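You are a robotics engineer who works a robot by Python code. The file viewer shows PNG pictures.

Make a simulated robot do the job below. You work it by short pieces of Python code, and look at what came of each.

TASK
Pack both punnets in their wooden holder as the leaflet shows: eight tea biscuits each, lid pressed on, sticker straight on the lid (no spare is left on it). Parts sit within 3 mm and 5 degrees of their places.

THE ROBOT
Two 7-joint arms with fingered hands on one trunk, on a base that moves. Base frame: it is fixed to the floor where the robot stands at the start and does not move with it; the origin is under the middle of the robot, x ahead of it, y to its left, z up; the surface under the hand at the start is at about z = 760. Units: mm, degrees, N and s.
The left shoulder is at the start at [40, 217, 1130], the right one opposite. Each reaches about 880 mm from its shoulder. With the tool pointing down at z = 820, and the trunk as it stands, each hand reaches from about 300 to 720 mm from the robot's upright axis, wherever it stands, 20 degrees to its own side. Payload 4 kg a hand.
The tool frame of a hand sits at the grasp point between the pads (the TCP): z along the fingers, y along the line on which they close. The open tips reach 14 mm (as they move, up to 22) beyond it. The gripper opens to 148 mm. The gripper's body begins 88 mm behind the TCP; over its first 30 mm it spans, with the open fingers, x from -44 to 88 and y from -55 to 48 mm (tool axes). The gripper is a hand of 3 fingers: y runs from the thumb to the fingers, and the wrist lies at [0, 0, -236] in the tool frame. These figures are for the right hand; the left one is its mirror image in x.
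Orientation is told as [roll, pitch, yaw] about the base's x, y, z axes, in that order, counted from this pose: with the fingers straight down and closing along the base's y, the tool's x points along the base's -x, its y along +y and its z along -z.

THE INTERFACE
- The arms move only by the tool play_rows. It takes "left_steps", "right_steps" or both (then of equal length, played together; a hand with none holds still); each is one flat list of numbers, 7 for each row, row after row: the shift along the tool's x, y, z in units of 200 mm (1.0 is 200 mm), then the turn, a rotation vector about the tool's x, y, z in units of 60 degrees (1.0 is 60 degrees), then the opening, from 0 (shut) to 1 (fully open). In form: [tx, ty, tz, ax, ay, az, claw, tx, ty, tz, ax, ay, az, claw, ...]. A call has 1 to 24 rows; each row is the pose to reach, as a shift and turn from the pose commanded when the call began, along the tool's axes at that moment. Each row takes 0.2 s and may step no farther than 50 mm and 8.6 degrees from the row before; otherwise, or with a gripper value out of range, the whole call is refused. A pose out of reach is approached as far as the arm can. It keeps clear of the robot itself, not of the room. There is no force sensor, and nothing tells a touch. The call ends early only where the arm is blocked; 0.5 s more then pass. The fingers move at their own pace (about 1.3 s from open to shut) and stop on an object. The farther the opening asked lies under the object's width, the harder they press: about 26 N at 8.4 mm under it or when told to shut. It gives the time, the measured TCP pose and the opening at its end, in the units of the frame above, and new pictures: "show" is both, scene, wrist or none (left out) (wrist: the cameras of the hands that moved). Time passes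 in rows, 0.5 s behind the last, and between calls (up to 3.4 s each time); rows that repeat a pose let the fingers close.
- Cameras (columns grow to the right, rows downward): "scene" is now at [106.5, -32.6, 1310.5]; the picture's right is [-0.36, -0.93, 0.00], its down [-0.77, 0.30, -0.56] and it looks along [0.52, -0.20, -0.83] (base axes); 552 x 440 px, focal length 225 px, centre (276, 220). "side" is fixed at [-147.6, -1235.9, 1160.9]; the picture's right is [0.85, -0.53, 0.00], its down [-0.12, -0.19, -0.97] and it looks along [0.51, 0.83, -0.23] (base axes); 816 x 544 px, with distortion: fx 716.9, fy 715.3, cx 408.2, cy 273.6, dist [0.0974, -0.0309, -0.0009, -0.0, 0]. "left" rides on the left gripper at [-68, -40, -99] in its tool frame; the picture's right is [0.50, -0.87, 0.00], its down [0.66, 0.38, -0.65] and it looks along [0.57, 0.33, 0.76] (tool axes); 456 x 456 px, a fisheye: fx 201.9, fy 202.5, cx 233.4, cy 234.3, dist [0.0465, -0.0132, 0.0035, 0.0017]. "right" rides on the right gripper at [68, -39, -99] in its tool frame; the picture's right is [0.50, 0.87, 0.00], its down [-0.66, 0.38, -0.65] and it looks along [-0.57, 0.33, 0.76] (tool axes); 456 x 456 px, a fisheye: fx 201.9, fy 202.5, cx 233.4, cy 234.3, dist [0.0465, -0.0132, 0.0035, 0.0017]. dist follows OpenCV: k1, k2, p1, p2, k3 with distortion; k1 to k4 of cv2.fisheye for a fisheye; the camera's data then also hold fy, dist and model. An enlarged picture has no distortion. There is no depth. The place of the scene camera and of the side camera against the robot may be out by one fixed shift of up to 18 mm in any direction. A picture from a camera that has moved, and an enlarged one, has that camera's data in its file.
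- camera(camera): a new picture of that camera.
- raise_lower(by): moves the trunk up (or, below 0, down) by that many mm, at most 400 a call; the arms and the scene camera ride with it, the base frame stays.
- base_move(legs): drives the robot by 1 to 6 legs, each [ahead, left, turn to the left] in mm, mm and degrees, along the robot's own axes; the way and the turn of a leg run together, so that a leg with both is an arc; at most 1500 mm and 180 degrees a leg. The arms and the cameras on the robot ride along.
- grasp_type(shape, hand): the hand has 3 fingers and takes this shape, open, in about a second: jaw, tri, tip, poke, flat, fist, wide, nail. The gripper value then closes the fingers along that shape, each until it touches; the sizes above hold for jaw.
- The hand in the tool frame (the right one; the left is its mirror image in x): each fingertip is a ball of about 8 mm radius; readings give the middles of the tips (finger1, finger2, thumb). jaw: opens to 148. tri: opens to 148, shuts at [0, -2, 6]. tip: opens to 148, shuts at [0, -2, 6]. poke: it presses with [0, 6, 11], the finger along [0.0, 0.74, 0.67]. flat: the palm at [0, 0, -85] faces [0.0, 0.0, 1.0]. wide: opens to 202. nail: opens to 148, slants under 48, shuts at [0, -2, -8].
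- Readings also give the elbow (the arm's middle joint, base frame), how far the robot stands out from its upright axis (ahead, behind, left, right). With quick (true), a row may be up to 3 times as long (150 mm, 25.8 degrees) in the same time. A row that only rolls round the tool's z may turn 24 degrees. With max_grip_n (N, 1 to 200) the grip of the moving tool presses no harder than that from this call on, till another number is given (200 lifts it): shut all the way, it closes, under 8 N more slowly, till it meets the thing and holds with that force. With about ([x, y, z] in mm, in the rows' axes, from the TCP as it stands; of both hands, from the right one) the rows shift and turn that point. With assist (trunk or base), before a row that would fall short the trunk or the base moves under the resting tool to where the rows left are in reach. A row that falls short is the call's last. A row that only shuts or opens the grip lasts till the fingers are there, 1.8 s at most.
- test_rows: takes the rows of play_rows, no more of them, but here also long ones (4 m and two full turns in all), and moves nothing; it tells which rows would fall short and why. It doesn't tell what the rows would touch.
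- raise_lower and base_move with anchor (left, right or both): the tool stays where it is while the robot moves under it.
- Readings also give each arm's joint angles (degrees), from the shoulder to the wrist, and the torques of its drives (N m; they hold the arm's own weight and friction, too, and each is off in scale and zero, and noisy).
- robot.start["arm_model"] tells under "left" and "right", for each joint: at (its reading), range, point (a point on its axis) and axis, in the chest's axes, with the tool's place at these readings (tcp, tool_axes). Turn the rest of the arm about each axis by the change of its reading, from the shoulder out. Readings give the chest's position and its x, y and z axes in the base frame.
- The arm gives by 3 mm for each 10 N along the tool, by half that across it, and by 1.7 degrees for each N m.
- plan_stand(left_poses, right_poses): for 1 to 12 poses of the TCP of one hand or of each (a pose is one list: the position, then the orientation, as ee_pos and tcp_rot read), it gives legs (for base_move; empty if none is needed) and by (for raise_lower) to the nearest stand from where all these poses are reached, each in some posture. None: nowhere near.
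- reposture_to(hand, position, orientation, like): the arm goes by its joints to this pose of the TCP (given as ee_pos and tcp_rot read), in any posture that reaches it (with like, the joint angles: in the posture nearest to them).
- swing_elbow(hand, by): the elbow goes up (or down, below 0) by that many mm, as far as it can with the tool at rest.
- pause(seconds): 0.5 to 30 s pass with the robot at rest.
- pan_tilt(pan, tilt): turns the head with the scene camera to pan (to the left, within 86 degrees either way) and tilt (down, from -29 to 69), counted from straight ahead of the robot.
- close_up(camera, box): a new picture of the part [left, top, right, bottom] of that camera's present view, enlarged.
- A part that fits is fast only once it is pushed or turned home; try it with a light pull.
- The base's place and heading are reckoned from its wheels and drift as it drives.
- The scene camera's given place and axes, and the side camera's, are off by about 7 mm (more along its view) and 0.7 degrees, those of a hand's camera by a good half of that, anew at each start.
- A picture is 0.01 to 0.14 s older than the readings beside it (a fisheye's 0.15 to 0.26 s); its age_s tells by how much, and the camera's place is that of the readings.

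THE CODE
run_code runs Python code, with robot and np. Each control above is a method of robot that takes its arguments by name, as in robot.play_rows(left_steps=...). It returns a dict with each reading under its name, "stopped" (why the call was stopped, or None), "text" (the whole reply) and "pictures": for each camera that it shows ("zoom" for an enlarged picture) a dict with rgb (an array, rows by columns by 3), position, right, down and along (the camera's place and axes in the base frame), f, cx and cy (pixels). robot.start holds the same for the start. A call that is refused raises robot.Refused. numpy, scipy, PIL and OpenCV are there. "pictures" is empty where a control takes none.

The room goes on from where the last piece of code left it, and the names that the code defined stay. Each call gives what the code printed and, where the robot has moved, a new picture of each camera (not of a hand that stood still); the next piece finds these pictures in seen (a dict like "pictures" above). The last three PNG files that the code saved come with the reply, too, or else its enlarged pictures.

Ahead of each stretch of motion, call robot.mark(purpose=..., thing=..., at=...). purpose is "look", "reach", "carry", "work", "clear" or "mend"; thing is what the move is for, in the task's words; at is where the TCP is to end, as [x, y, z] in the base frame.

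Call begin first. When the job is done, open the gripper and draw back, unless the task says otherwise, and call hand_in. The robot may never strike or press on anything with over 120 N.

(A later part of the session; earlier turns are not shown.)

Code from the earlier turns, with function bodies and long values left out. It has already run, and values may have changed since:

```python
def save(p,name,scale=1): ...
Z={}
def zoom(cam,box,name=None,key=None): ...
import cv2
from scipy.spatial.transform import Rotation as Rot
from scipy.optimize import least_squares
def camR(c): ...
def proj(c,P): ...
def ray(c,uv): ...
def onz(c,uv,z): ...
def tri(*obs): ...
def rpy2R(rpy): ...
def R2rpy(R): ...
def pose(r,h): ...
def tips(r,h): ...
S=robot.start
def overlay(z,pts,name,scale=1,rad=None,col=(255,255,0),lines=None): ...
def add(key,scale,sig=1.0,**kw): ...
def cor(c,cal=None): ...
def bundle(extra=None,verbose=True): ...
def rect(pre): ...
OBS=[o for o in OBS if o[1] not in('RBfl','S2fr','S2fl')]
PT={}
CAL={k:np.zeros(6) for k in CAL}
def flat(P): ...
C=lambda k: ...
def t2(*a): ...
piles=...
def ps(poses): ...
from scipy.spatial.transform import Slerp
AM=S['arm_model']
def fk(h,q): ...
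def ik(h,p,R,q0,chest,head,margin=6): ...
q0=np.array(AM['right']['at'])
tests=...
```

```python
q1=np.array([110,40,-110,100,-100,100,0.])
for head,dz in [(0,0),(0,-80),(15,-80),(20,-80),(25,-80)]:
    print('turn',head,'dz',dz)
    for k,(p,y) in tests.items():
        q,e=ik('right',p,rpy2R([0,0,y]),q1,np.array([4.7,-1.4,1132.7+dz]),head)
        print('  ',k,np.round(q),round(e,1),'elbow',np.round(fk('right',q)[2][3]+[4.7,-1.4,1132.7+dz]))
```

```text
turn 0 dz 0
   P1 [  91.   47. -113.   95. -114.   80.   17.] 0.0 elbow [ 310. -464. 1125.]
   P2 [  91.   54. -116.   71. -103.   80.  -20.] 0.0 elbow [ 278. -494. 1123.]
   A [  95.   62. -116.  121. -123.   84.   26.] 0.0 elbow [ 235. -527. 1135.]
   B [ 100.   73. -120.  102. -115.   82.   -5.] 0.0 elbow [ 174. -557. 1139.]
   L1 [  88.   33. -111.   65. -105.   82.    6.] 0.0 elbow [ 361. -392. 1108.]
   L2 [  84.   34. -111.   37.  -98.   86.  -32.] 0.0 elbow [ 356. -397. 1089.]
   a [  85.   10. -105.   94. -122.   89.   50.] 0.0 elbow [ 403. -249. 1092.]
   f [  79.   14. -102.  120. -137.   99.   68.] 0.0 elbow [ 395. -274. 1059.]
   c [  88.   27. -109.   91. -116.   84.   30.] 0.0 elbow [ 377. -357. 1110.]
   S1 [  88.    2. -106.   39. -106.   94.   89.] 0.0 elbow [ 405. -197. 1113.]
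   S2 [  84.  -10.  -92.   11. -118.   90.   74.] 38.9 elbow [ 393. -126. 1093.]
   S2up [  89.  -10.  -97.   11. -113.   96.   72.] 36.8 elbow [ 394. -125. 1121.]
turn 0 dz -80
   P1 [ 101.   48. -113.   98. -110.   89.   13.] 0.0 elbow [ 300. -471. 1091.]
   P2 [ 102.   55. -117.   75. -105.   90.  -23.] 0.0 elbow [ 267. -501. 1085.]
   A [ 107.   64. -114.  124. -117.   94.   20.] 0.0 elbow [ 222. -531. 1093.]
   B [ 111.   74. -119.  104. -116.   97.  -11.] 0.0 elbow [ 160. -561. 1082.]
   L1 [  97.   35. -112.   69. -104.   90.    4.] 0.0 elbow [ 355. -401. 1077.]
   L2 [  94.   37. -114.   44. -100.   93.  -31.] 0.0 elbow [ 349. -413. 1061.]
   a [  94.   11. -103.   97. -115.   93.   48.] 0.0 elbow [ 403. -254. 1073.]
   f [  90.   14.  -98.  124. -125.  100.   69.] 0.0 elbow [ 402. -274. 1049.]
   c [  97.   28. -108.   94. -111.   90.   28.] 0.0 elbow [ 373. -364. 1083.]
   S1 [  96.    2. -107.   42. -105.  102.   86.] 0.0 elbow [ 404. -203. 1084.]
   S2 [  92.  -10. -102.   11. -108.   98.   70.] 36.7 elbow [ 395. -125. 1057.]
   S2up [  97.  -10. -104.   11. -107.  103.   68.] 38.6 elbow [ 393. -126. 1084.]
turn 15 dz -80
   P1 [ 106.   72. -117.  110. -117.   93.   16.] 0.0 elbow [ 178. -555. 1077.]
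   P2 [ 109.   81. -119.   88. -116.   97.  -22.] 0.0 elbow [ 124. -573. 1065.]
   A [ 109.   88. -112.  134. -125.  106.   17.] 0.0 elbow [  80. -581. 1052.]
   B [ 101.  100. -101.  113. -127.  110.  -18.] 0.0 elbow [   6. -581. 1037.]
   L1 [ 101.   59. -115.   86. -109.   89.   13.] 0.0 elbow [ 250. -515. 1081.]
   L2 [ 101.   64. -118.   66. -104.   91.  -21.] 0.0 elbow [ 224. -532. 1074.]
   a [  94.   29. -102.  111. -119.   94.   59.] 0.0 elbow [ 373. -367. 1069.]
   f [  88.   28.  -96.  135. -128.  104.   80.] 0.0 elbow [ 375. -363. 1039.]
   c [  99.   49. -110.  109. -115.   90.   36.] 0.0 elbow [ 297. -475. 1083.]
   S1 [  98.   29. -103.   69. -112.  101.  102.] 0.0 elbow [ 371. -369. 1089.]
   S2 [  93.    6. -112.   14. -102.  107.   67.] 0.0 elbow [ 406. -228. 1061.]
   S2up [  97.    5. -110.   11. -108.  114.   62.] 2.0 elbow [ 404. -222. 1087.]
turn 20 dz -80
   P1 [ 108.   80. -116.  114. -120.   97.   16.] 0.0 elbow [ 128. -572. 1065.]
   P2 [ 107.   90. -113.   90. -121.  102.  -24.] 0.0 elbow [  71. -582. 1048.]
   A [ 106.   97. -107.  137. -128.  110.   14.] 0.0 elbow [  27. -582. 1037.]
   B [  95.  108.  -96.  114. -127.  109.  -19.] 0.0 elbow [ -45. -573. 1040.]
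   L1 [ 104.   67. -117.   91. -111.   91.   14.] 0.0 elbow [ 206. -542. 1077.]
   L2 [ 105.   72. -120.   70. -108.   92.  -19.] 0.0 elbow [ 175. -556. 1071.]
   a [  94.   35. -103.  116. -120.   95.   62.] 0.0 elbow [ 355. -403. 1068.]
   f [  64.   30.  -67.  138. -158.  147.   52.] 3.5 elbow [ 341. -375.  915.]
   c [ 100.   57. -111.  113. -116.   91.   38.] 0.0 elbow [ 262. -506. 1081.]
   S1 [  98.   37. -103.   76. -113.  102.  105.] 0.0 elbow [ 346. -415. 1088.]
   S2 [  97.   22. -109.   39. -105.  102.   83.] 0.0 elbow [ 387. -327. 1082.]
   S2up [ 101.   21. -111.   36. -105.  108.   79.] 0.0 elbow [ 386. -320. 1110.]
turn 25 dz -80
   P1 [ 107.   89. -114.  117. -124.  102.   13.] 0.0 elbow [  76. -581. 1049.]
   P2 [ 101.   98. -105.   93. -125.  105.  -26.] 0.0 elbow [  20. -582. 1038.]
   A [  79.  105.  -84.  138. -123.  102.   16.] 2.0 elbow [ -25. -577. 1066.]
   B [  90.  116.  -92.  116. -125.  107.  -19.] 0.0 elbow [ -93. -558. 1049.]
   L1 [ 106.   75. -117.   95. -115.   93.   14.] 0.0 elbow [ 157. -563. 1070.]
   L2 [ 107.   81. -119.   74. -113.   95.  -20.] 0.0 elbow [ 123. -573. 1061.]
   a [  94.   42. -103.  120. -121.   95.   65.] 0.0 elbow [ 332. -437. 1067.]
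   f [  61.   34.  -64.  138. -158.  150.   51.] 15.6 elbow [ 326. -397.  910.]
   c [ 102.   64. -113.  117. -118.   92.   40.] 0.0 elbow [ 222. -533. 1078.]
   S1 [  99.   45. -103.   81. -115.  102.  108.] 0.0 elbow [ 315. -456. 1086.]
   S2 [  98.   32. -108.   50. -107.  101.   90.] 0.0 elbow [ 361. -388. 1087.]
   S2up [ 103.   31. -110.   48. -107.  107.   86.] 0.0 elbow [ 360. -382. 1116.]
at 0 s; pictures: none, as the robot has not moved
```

```python
CMD={h:pose(S,h) for h in('left','right')}; OPEN={'left':148.,'right':148.}; LAST=S
def Ry(yaw,roll=0,pitch=0): return rpy2R([roll,pitch,yaw])
def W(p,R=None,o=None,r=40,v=None): return dict(p=np.array(p,float),R=R,o=o,r=r,v=v)
def plan(h,wps,vmax=230,acc=420,wmax=40,start=None):
    p0,Rs,o0=start or (CMD[h][0],CMD[h][1],OPEN[h])
    P=[p0]+[w['p'] for w in wps]; n=len(P); pts=[P[0]]; tau=[0.]
    L=[max(np.linalg.norm(P[i+1]-P[i]),1e-6) for i in range(n-1)]
    cur=P[0]; ct=0.
    def seg(a,b,ta,tb):
        m=max(int(np.linalg.norm(b-a)/1.0),40)
        for s in np.linspace(0,1,m+1)[1:]: pts.append(a+(b-a)*s); tau.append(ta+(tb-ta)*s)
    for i in range(1,n):
        if i<n-1 and wps[i-1]['r']>0:
            ra=min(wps[i-1]['r'],L[i-1]*0.5); rb=min(wps[i-1]['r'],L[i]*0.5)
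            a=P[i]-(P[i]-P[i-1])*ra/L[i-1]; b=P[i]+(P[i+1]-P[i])*rb/L[i]; ta=i-ra/L[i-1]; tb=i+rb/L[i]
            if ta>ct+1e-9: seg(cur,a,ct,ta)
            for s in np.linspace(0,1,61)[1:]:
                pts.append((1-s)**2*a+2*s*(1-s)*P[i]+s*s*b); tau.append((1-s)**2*ta+2*s*(1-s)*i+s*s*tb)
            cur,ct=b,tb
        else: seg(cur,P[i],ct,i); cur,ct=P[i],i
    pts=np.array(pts); tau=np.array(tau); cum=np.concatenate([[0],np.cumsum(np.maximum(L,1.))]); u=np.interp(tau,np.arange(n),cum)
    kR=[(0,Rs)]+[(cum[i+1],w['R']) for i,w in enumerate(wps) if w['R'] is not None]
    if kR[-1][0]<cum[-1]: kR.append((cum[-1],kR[-1][1]))
    ko=[(0,o0)]+[(cum[i+1],w['o']) for i,w in enumerate(wps) if w['o'] is not None]
    rot=Slerp([k[0] for k in kR],Rot.from_matrix([k[1] for k in kR]))(np.clip(u,0,cum[-1]))
    op=np.interp(u,[k[0] for k in ko],[k[1] for k in ko])
    ds=np.linalg.norm(np.diff(pts,axis=0),axis=1); da=np.degrees((rot[:-1].inv()*rot[1:]).magnitude())
    de=np.maximum.reduce([ds,da*vmax/wmax,np.abs(np.diff(op))*vmax/110,np.full_like(ds,1e-6)])
    vl=np.array([min(vmax,(wps[min(int(np.ceil(t-1e-9))-1,n-2)]['v'] or vmax)*de[j]/max(ds[j],1e-9)) for j,t in enumerate(tau[1:])])
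    v=np.concatenate([[0],vl]); v[-1]=0
    for j in range(1,len(v)): v[j]=min(v[j],np.sqrt(v[j-1]**2+2*acc*de[j-1]))
    for j in range(len(v)-2,-1,-1): v[j]=min(v[j],np.sqrt(v[j+1]**2+2*acc*de[j]))
    t=np.concatenate([[0],np.cumsum(2*de/np.maximum(v[1:]+v[:-1],1e-6))]); N=max(1,int(np.ceil(t[-1]/0.2)))
    out=[]
    for tt in np.linspace(0,t[-1],N+1)[1:]:
        x=np.interp(tt,t,np.arange(len(t))); j=min(int(x),len(t)-2); s=x-j
        out.append((pts[j]*(1-s)+pts[j+1]*s,(rot[j]*Rot.from_rotvec((rot[j].inv()*rot[j+1]).as_rotvec()*s)).as_matrix(),op[j]*(1-s)+op[j+1]*s))
    return out
def rows(h,tr):
    p0,Rs=CMD[h]; o=[]
    for p,R,op in tr: o+=list(Rs.T@(p-p0)/200)+list(np.degrees(Rot.from_matrix(Rs.T@R).as_rotvec())/60)+[float(np.clip(op/148,0,1))]
    return [float(a) for a in o]
def report(r,h='right'):
    p,R=pose(r,h)
    print('t',r['t'],'stopped',r['stopped'],'|',h,p,'rpy',r[h+'_tcp_rot'],'w',r[h+'_width'],'| err',p-CMD[h][0],np.degrees(Rot.from_matrix(R@CMD[h][1].T).as_rotvec()))
    print('   tips',r[h+'_fingertips'],'q',r[h+'_joint angles'],'tq',r[h+'_joint torques'],'chest',r['chest position'])
def play(right=None,left=None,**kw):
    global LAST
    trs={h:list(t) for h,t in(('right',right),('left',left)) if t}; N=max(len(t) for t in trs.values())
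    for t in trs.values(): t+=[t[-1]]*(N-len(t))
    nch=int(np.ceil(N/24)); cuts=np.round(np.linspace(0,N,nch+1)).astype(int)
    for a,b in zip(cuts[:-1],cuts[1:]):
        r=robot.play_rows(**{h+'_steps':rows(h,t[a:b]) for h,t in trs.items()},**kw); LAST=r
        for h,t in trs.items(): CMD[h]=(t[b-1][0],t[b-1][1]); OPEN[h]=t[b-1][2]
        if r['stopped']: print('STOPPED',r['text']); break
    for h in trs: report(r,h)
    return r
def test(right=None,left=None):
    trs={h:list(t) for h,t in(('right',right),('left',left)) if t}; N=max(len(t) for t in trs.values())
    for t in trs.values(): t+=[t[-1]]*(N-len(t))
    ii=np.unique(np.round(np.linspace(0,N-1,min(N,24))).astype(int))
    r=robot.test_rows(**{h+'_steps':rows(h,[t[i] for i in ii]) for h,t in trs.items()}); print(N,'rows:',r['text'])
trR=plan('right',[W([505,-294,880],Ry(98.3),105),W([505,-294,850])])
trL=plan('left',[W([380,300,1056],Ry(0))])
test(trR,trL)
qa=np.array(AM['right']['at']); qb,e=ik('right',[505,-294,880],Ry(98.3),q1,np.array([4.7,-1.4,1132.7]),0); print(qb)
for s in np.linspace(0,1,8):
    p,R,pts=fk('right',qa+(qb-qa)*s); print(p+[4.7,-1.4,1132.7],R2rpy(R),pts[3]+[4.7,-1.4,1132.7])
```

```text
16 rows: every row is in reach
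left fingertips at the last pose, as now bent (base frame): [[450.0, 344.0, 1048.0], [308.0, 344.0, 1048.0], [379.0, 221.0, 1048.0]]
right fingertips at the last pose, as now bent (base frame): [[474.0, -370.0, 844.0], [453.0, -229.0, 844.0], [585.0, -282.0, 844.0]]
[ 103.02   48.42 -112.98   97.99 -109.67   90.64   11.79]
[ 368.9 -446.6 1069.6] [-0.08 -0.5  -0.05] [  99.3 -526.  1316.7]
[ 344.79 -493.64 1025.  ] [ 6.93 -3.43  1.15] [  54.36 -559.1  1258.92]
[ 341.55 -496.15  962.53] [14.18 -6.55  7.48] [  44.6  -577.86 1190.18]
[ 362.01 -460.26  904.26] [ 19.21 -10.82  19.03] [  70.56 -581.58 1128.69]
[ 396.44 -401.7   865.46] [ 19.61 -15.44  35.58] [ 124.17 -570.84 1090.55]
[ 433.23 -341.63  849.63] [ 14.39 -17.34  56.41] [ 191.06 -547.26 1085.97]
[ 468.28 -300.86  853.98] [  6.11 -12.66  78.74] [ 254.33 -513.18 1117.28]
[ 505. -294.  880.] [ 0.  -0.  98.3] [ 298.44 -471.18 1179.19]
at 0 s; pictures: scene, side
```

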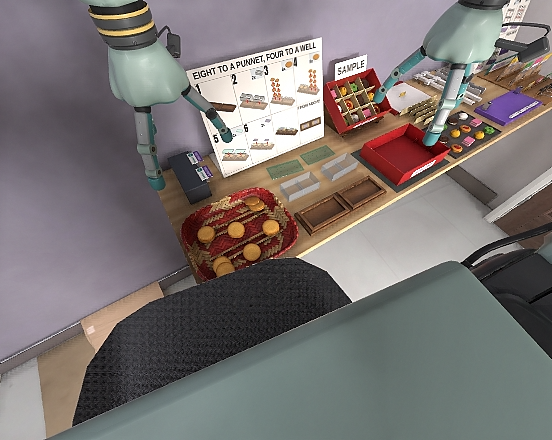

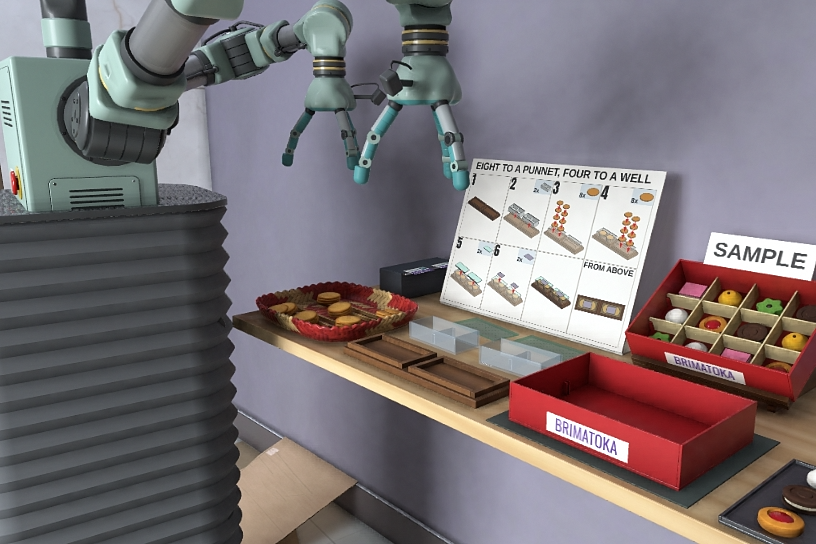

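```python
test([(np.array(p,float),Ry(y),100) for p,y in [([505,-294,850],98),([505,-294,785],98),([390,-315,830],100),([535,-454,785],103),([416,-459,830],100),([452,15,780],100),([334,-5,780],100),([517,-134,780],100),([600,-283,777],91),([624,-419,777],98)]])
PILE={k:t2(('c_basket',1,a),('s_basket2',1,b),('l_basket',1,c))[0] for k,(a,b,c) in piles.items()}
CAMS={k:dict(v,cam=k) for k,v in S['pictures'].items()}
def zat(cam,P,mag=6,key=None,base=None):
    b=base or CAMS[cam]; uv=proj(cor(dict(b,cam=cam)),P)[0]; H,Wd=b['rgb'].shape[:2]
    w,h=Wd/mag,H/mag; x0=np.clip(uv[0]-w/2,0,Wd-w); y0=np.clip(uv[1]-h/2,0,H-h)
    z=robot.close_up(camera=cam,box=[int(round(a)) for a in (x0,y0,x0+w,y0+h)])['pictures']['zoom']; z['cam']=cam
    if key: Z[key]=z
    return z
def crop(z,P,half,size=360):
    c=cor(z); uv=proj(c,P)[0]; hp=half*z['f']/((np.array(P)-c['position'])@c['along'])
    s=size/(2*hp); M=np.array([[s,0,-(uv[0]-hp)*s+0.5*(s-1)],[0,s,-(uv[1]-hp)*s+0.5*(s-1)]])
    d=dict(z); d['rgb']=cv2.warpAffine(z['rgb'],M,(size,size),flags=cv2.INTER_CUBIC); d['f']=z['f']*s; d['cx']=(z['cx']-uv[0]+hp)*s; d['cy']=(z['cy']-uv[1]+hp)*s
    return d
for k,P in PILE.items():
    for cam in('scene','side','left'): zat(cam,P,key='p_%s_%s'%(k,cam))
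for nm,ks in(('a.png','abc'),('b.png','def')):
    save(np.vstack([np.hstack([crop(Z['p_%s_%s'%(k,cam)],PILE[k]-[0,0,5],45)['rgb'] for cam in('scene','side','left')]) for k in ks]),nm)
```

```text
10 rows: right hand would fall short: row 2, 4, 6, 7, 8, 9, 10 (row 2: joint 1, 2 at its end (1 is at the shoulder); short by 12.0 mm and 0.0 degrees; another posture of the arm reaches the last pose; with assist the robot looks for a place from which the rows are in reach)
right fingertips at the last pose, as now bent (base frame): [[592.0, -495.0, 772.0], [573.0, -354.0, 771.0], [704.0, -407.0, 771.0]]
at 0 s; pictures: scene, side, a.png, b.png
```

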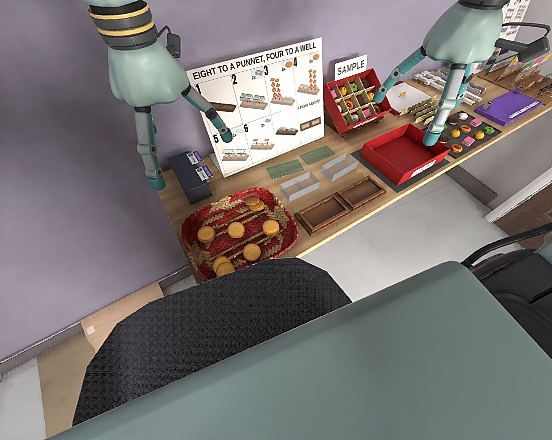

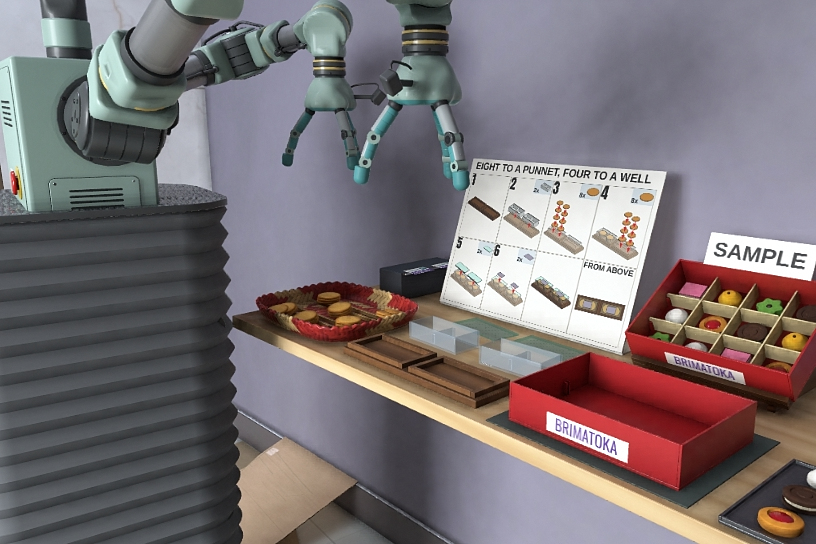

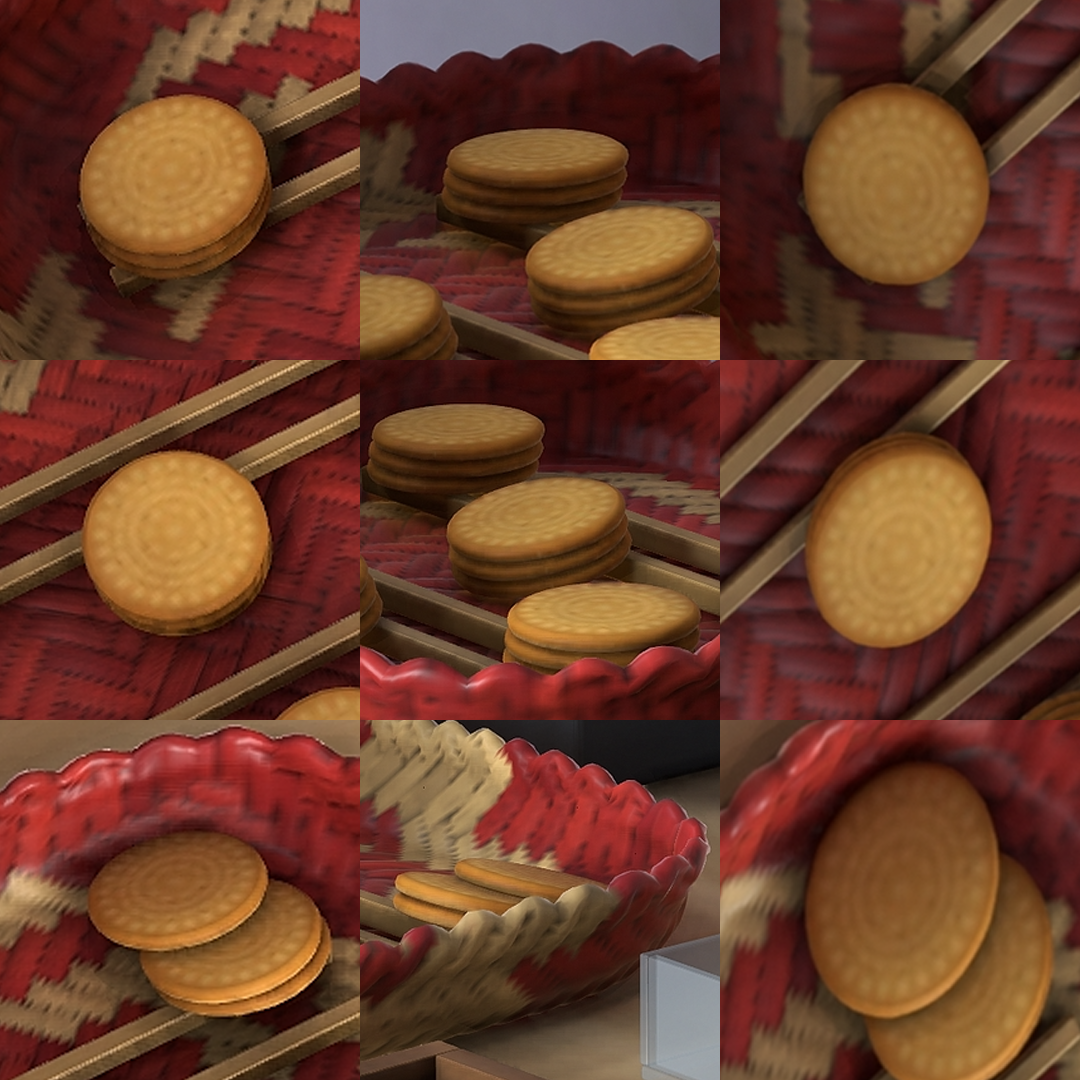

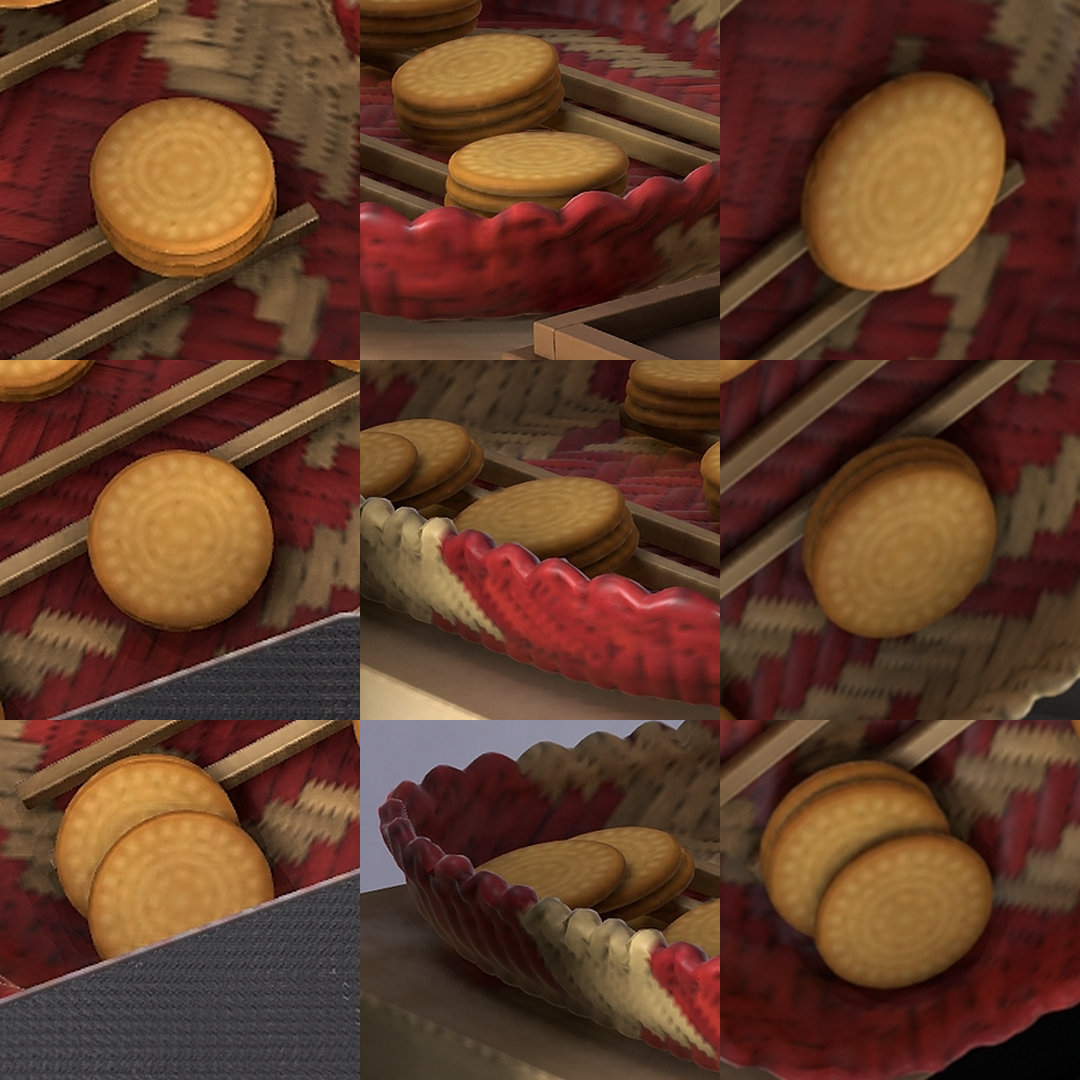

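```python
qb,e=ik('right',[505,-293.5,895],Ry(98.3),q1,np.array([4.7,-1.4,1132.7]),0)
robot.mark(purpose='reach',thing='left punnet',at=[505,-293.5,895])
r=robot.reposture_to(hand='right',position=[505,-293.5,895],orientation=[0,0,98.3],like=[float(a) for a in qb])
CMD['right']=(np.array([505,-293.5,895.]),Ry(98.3)); LAST=r; report(r); print(r['text'])
```

```text
t 5.2 stopped None | right [ 506.4 -294.7  895.8] rpy [0.1, -0.1, 98.4] w 148.0 | err [ 1.4 -1.2  0.8] [0.08 0.11 0.1 ]
   tips [[70.7, 40.9, 6.1], [-71.5, 40.4, 5.4], [0.3, -82.4, 5.8]] q [104.4, 49.0, -112.0, 99.2, -110.2, 92.7, 11.6] tq [16.54, -2.77, 6.0, -0.23, -0.16, -0.03, -0.06] chest [5.4, -2.2, 1134.7]
t: 5.2
left_ee_pos: [453.0, -8.6, 1056.8]
left_tcp_rot: [0.1, 0.1, 0.0]
left_width: 147.7
left_shape: jaw
left_fingertips: [[-70.7, 41.8, 5.6], [70.7, 41.3, 5.5], [-0.5, -81.7, 5.5]]
left_joint angles: [109.9, 12.0, -87.9, 93.0, -109.5, 116.8, -46.9]
left_joint torques: [17.8, 3.1, 7.7, -2.4, -0.11, 0.09, -0.07]
left_elbow: [382.8, 264.1, 1254.4]
right_ee_pos: [506.4, -294.7, 895.8]
right_tcp_rot: [0.1, -0.1, 98.4]
right_width: 148.0
right_shape: jaw
right_fingertips: [[70.7, 40.9, 6.1], [-71.5, 40.4, 5.4], [0.3, -82.4, 5.8]]
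right_joint angles: [104.4, 49.0, -112.0, 99.2, -110.2, 92.7, 11.6]
right_joint torques: [16.54, -2.77, 6.0, -0.23, -0.16, -0.03, -0.06]
right_elbow: [295.0, -474.1, 1185.0]
trunk travel left (down, up): [-300.0, 206.0]
robot x, y, heading: [2.5, -3.6, 0.1]
stands out: [598.0, 276.0, 319.0, 552.0]
chest position: [5.4, -2.2, 1134.7]
chest axes: [[1.0, 0.0001, -0.0052], [-0.0001, 1.0, 0.001], [0.0052, -0.001, 1.0]]
head pan, tilt: [-21.0, 55.5]
at 5 s; pictures: scene, right, side
```

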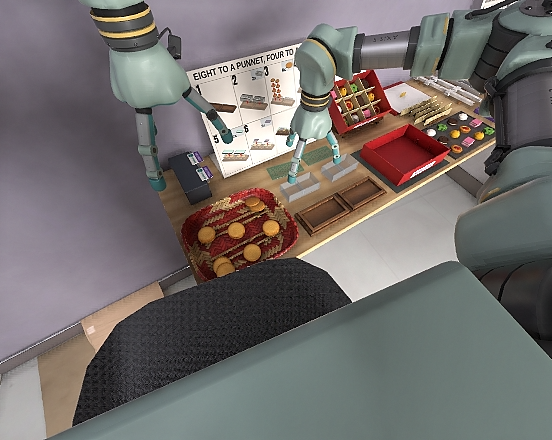

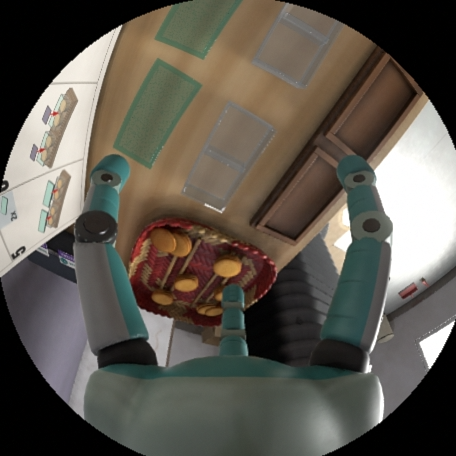

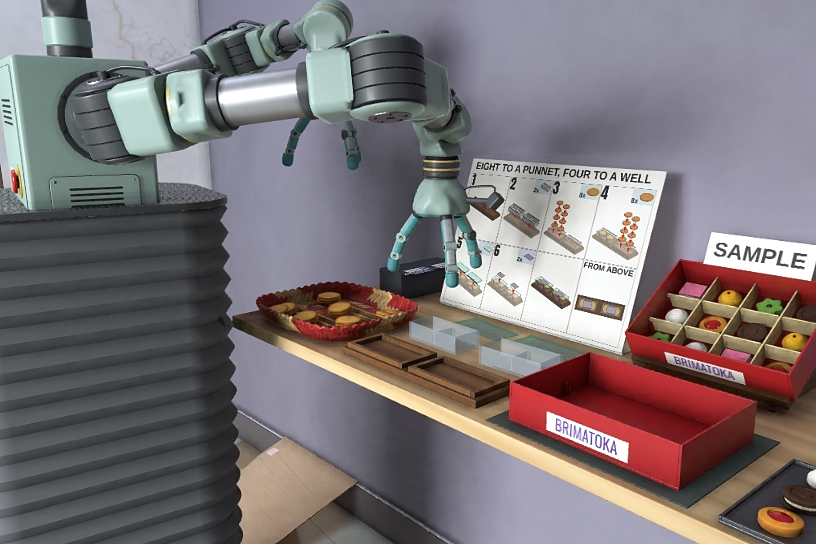

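```python
def refresh(pics=None):
    for k,v in (pics or seen).items():
        if k in CAL: CAMS[k]=dict(v,cam=k)
refresh()
NZ=[0]
def zbox(cam,pts,pad=3):
    b=CAMS[cam]; uv=proj(cor(b),pts); H,Wd=b['rgb'].shape[:2]
    lo=uv.min(0)-pad; hi=uv.max(0)+pad; c=(lo+hi)/2; hw=np.maximum((hi-lo)/2,[Wd/12,H/12])
    box=[max(0,int(c[0]-hw[0])),max(0,int(c[1]-hw[1])),min(Wd,int(np.ceil(c[0]+hw[0]))),min(H,int(np.ceil(c[1]+hw[1])))]
    z=robot.close_up(camera=cam,box=box)['pictures']['zoom']; z['cam']=cam; NZ[0]+=1; key='z%d'%NZ[0]; Z[key]=z; z['key']=key
    return z
def axes(yaw):
    a=np.radians(yaw); return np.array([np.cos(a),np.sin(a),0]),np.array([-np.sin(a),np.cos(a),0])
class Ortho:
    # picture: up = far (x'), right = robot's right (-y')
    def __init__(s,cam,c,hw,hh,ppm,yaw=10.2,src=None,R=None):
        s.c=np.array(c,float); s.ex,s.ey=axes(yaw) if R is None else (R[:,0],R[:,1]); s.ppm=ppm; s.w=int(2*hw*ppm); s.h=int(2*hh*ppm)
        if src is None:
            g=np.array([s.P((a*s.w,b*s.h)) for a in(0,.5,1) for b in(0,.5,1)]); src=zbox(cam,g)
        s.z=src; s.cam=cor(src); U,V=np.meshgrid(np.arange(s.w)+.5,np.arange(s.h)+.5)
        P=s.c-((U-s.w/2)/ppm)[...,None]*s.ey-((V-s.h/2)/ppm)[...,None]*s.ex
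        uv=proj(s.cam,P.reshape(-1,3)).reshape(s.h,s.w,2).astype(np.float32)-0.5
        s.rgb=cv2.remap(src['rgb'],uv[...,0],uv[...,1],cv2.INTER_CUBIC)
    def P(s,uv): return s.c-(uv[0]-s.w/2)/s.ppm*s.ey-(uv[1]-s.h/2)/s.ppm*s.ex
    def uv(s,uv): return proj(s.cam,s.P(uv))[0]
    def px(s,P):
        P=np.atleast_2d(P); o=s.cam['position']; n=np.cross(s.ex,s.ey); Q=o+(P-o)*(((s.c-o)@n)/((P-o)@n))[:,None]
        return np.stack([s.w/2-(Q-s.c)@s.ey*s.ppm,s.h/2-(Q-s.c)@s.ex*s.ppm],1)
    def draw(s,lines=(),pts=(),col=(255,255,0)):
        im=s.rgb.copy()
        for L in lines: cv2.polylines(im,[np.round((s.px(L)-.5)*16).astype(np.int32)],False,col,1,cv2.LINE_AA,4)
        for P in pts:
            u,v=np.round(s.px(P)[0]-.5).astype(int); cv2.drawMarker(im,(int(u),int(v)),col,cv2.MARKER_CROSS,7,1)
        return im
    def add(s,sig=1.0,**kw):
        for n,uv in kw.items(): OBS.append((s.z['key'],n,s.uv(uv),sig))
allp=lambda: list(PT.values())
o1=Ortho('right',rect('P1')['c'],70,42,7); o2=Ortho('right',rect('A')['c'],78,45,7); o3=Ortho('right',rect('L1')['c'],70,42,7)
save(o1.draw(pts=allp()),'a.png'); save(o2.draw(pts=allp()),'b.png'); save(o3.draw(pts=allp()),'c.png')
```

```text
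at 5 s; pictures: a.png, b.png, c.png
```

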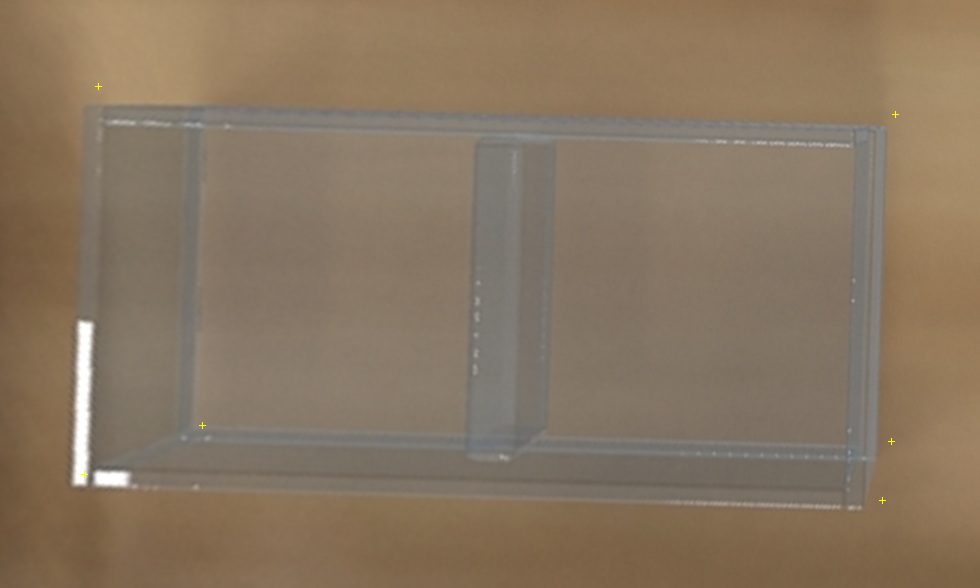

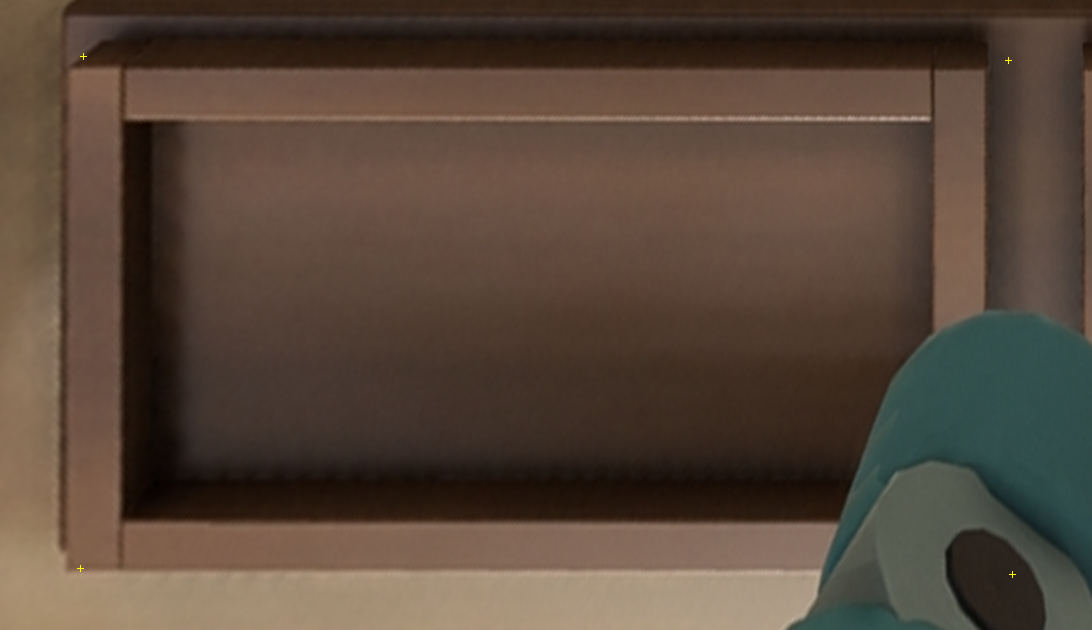

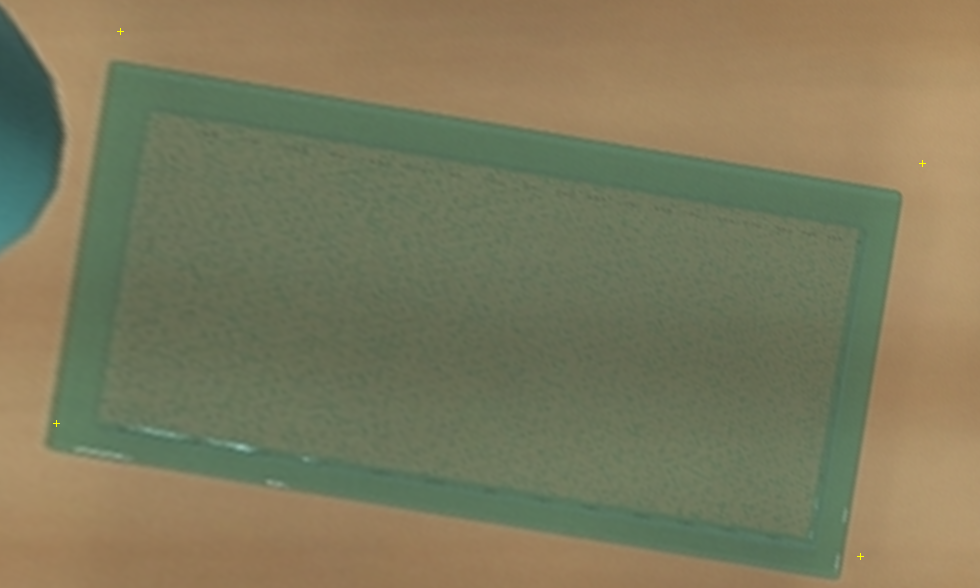

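```python
o1.add(1.5,P1fl=(85,105),P1fr=(875,127),P1nl=(71,486),P1nr=(862,510),P1bnr=(876,463))
o2.add(1.5,Afl=(70,67),Afr=(987,70),Anl=(68,571))
o3.add(1.5,L1fl=(110,61),L1fr=(902,193),L1nl=(45,447),L1nr=(839,579))
o4=Ortho('right',rect('P2')['c'],70,45,7); o5=Ortho('right',rect('B')['c'],78,45,7); o6=Ortho('right',rect('L2')['c'],70,42,7)
save(o4.draw(pts=allp()),'a.png'); save(o5.draw(pts=allp()),'b.png'); save(o6.draw(pts=allp()),'c.png')
```

```text
at 5 s; pictures: a.png, b.png, c.png
```

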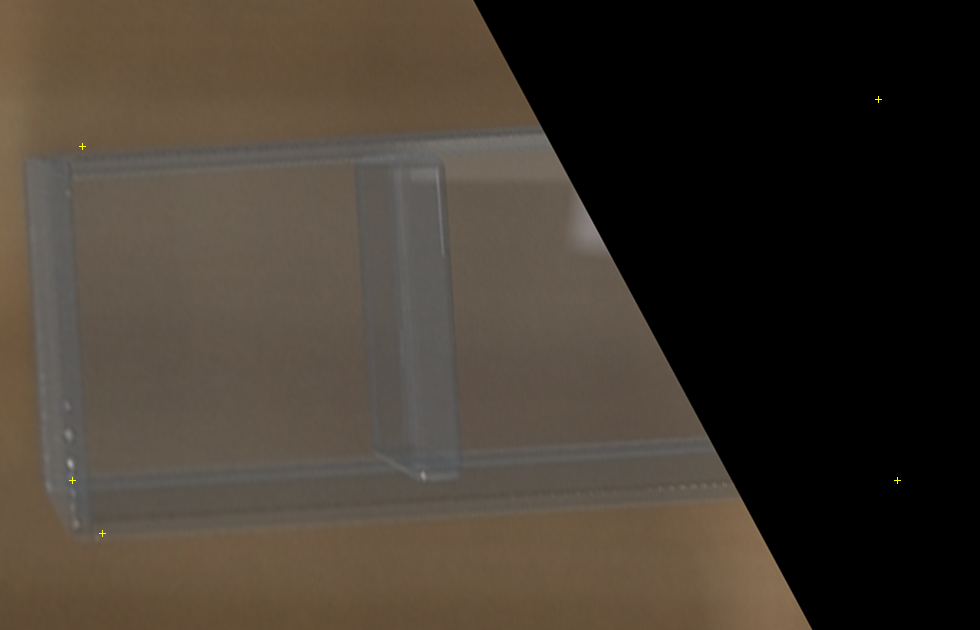

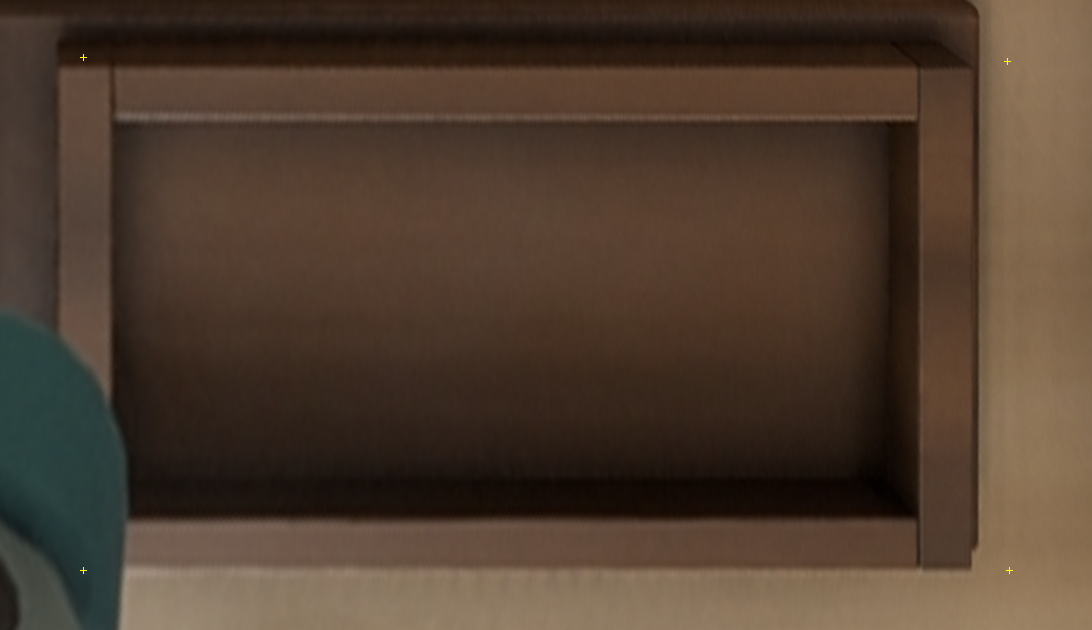

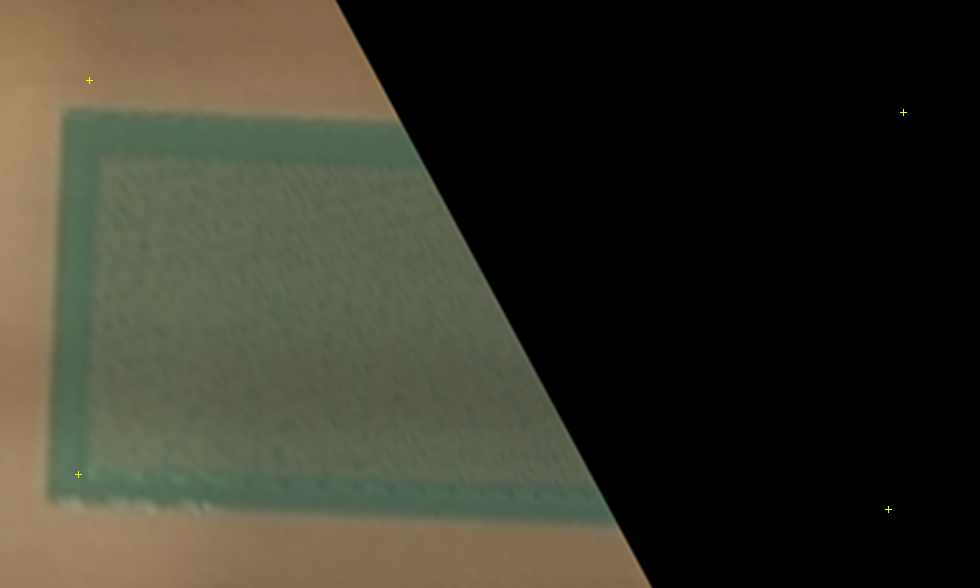

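```python
o4.add(2.5,P2nl=(77,540),P2bnl=(44,490))
o5.add(2,Bfl=(59,66),Bfr=(971,68),Bnr=(971,569))
o6.add(2.5,L2fl=(63,108),L2nl=(48,502))
sd=bundle(flat)
for p in ['A','B','P1','P2','L1','L2','S1']: print(p,{k:np.round(v,1).tolist() for k,v in rect(p).items()})
print(PT['P1bnl'],sd['P1bnl'])
T1=tips(LAST,'right')
za=zbox('side',T1,14); overlay(cor(za),T1,'a.png',1.5,8)
zb=zbox('scene',T1,14); overlay(cor(zb),T1,'b.png',2,8)
```

```text
scene [13.75  7.88  1.23 -0.38  0.46  0.64] [2.09 1.59 1.63 0.14 0.17 0.14]
side [ 4.34  4.77 -5.9  -0.21  0.14  0.22] [2.94 2.   4.14 0.1  0.15 0.1 ]
left [ 0.17 -0.18 -2.4  -0.11 -0.31  0.12] [1.69 1.41 1.72 0.24 0.17 0.2 ]
right [ 0.28  0.51 -2.26  0.34  0.14  0.07] [1.03 1.15 0.91 0.14 0.16 0.16]
A {'c': [399.7, -312.2, 781.4], 'L': 133.3, 'W': 73.2, 'yawL': 9.8, 'yawW': 10.2}
B {'c': [425.0, -457.0, 781.3], 'L': 132.7, 'W': 73.2, 'yawL': 9.9, 'yawW': 10.3}
P1 {'c': [514.8, -291.3, 792.3], 'L': 114.4, 'W': 55.4, 'yawL': 8.3, 'yawW': 8.1}
P2 {'c': [544.4, -452.1, 792.2], 'L': 114.1, 'W': 55.0, 'yawL': 13.6, 'yawW': 12.9}
L1 {'c': [609.7, -282.5, 770.2], 'L': 116.6, 'W': 56.7, 'yawL': 0.7, 'yawW': 0.9}
L2 {'c': [633.6, -417.7, 770.1], 'L': 116.6, 'W': 56.5, 'yawL': 7.8, 'yawW': 8.2}
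S1 {'c': [635.4, -27.4, 822.6], 'L': 35.7, 'W': 54.0, 'yawL': 10.5, 'yawW': 10.3}
[ 479.15 -239.08  762.66] [0.66 0.64 1.32]
at 5 s; pictures: a.png, b.png
```

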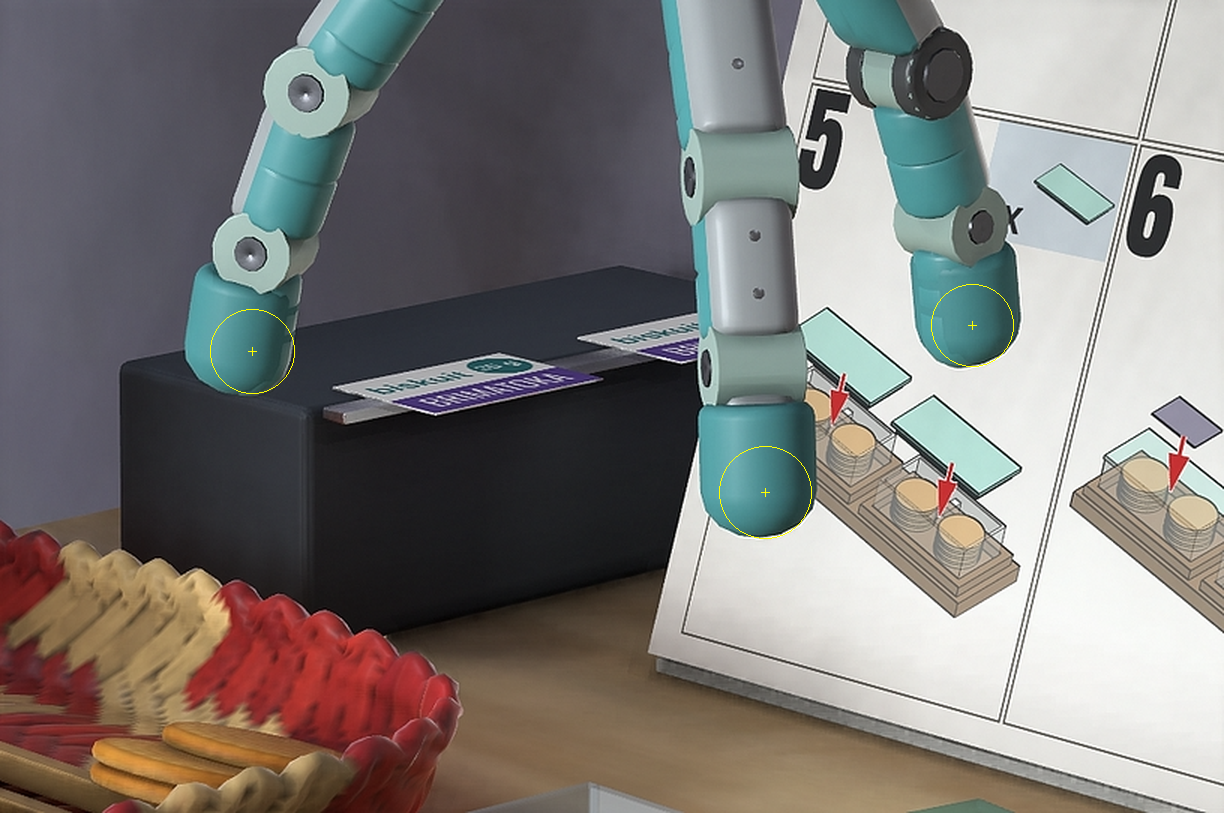

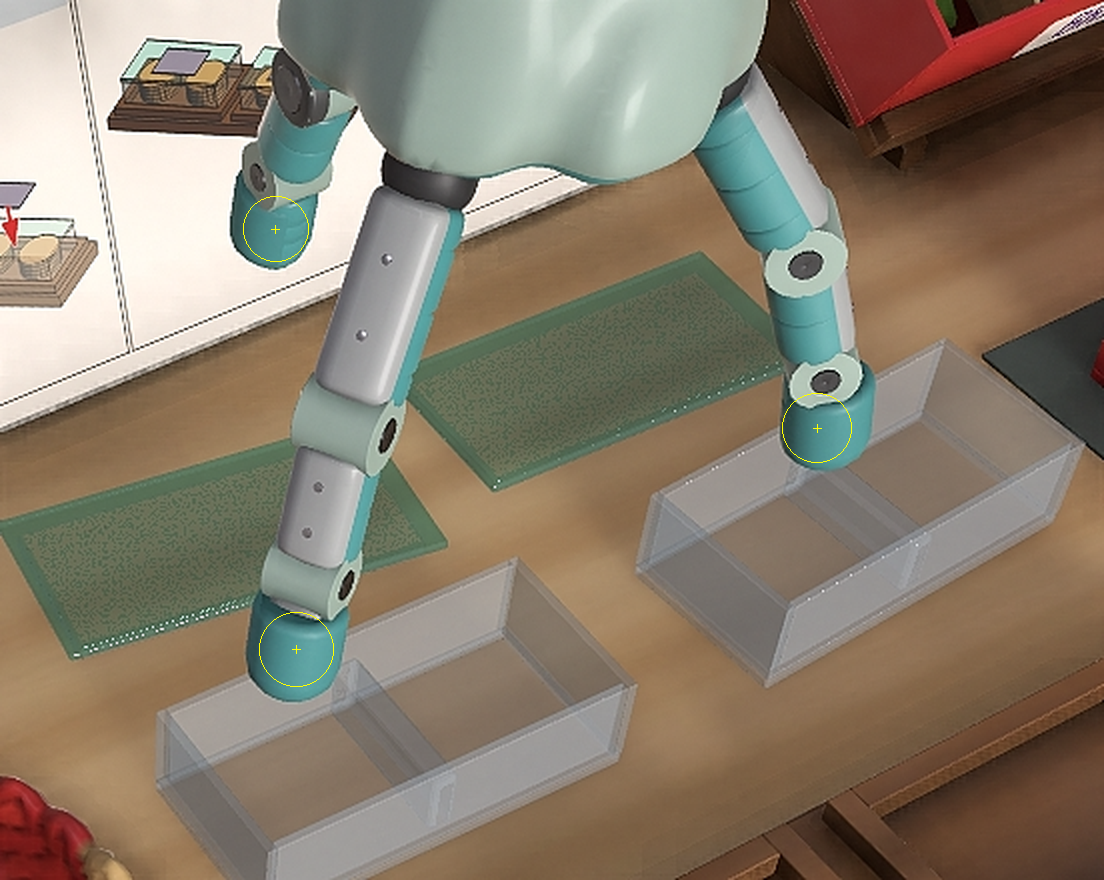

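```python
def bias(h='right'): return pose(LAST,h)[0]-CMD[h][0]
p1=rect('P1'); Rg=Ry(98.2); g=p1['c']+Rg[:,1]*12.6; g[2]=788
print(g)
robot.mark(purpose='reach',thing='left punnet',at=g.tolist())
b=bias()
trR=plan('right',[W([g[0],g[1],820]-b,Rg,102,r=20),W(g-b,v=70)])
trL=plan('left',[W([380,300,1056],Ry(0))])
r=play(trR,trL)
```

```text
[ 502.37 -293.11  788.  ]
t 8.4 stopped None | right [ 501.1 -290.3  787.5] rpy [0.1, 0.0, 98.4] w 100.4 | err [0.13 1.61 0.3 ] [-0.01  0.1   0.2 ]
   tips [[51.0, 28.7, 6.4], [-51.8, 30.3, 6.0], [0.0, -59.9, 5.8]] q [90.9, 47.6, -112.1, 96.9, -115.5, 81.3, 18.1] tq [16.62, 0.12, 5.87, 0.53, -0.17, 0.02, -0.06] chest [5.2, 0.8, 1134.5]
t 8.4 stopped None | left [ 378.7  302.7 1054.3] rpy [0.0, 0.1, 0.1] w 147.7 | err [-1.3  2.7 -1.7] [-0.   0.1  0.1]
   tips [[-70.7, 41.8, 5.6], [70.7, 41.3, 5.5], [-0.5, -81.7, 5.5]] q [119.7, 61.8, -95.7, 120.6, -111.4, 125.0, -73.7] tq [10.8, -3.96, 7.33, -2.59, -0.01, -0.07, -0.04] chest [5.2, 0.8, 1134.5]
at 8 s; pictures: scene, right, left, side
```

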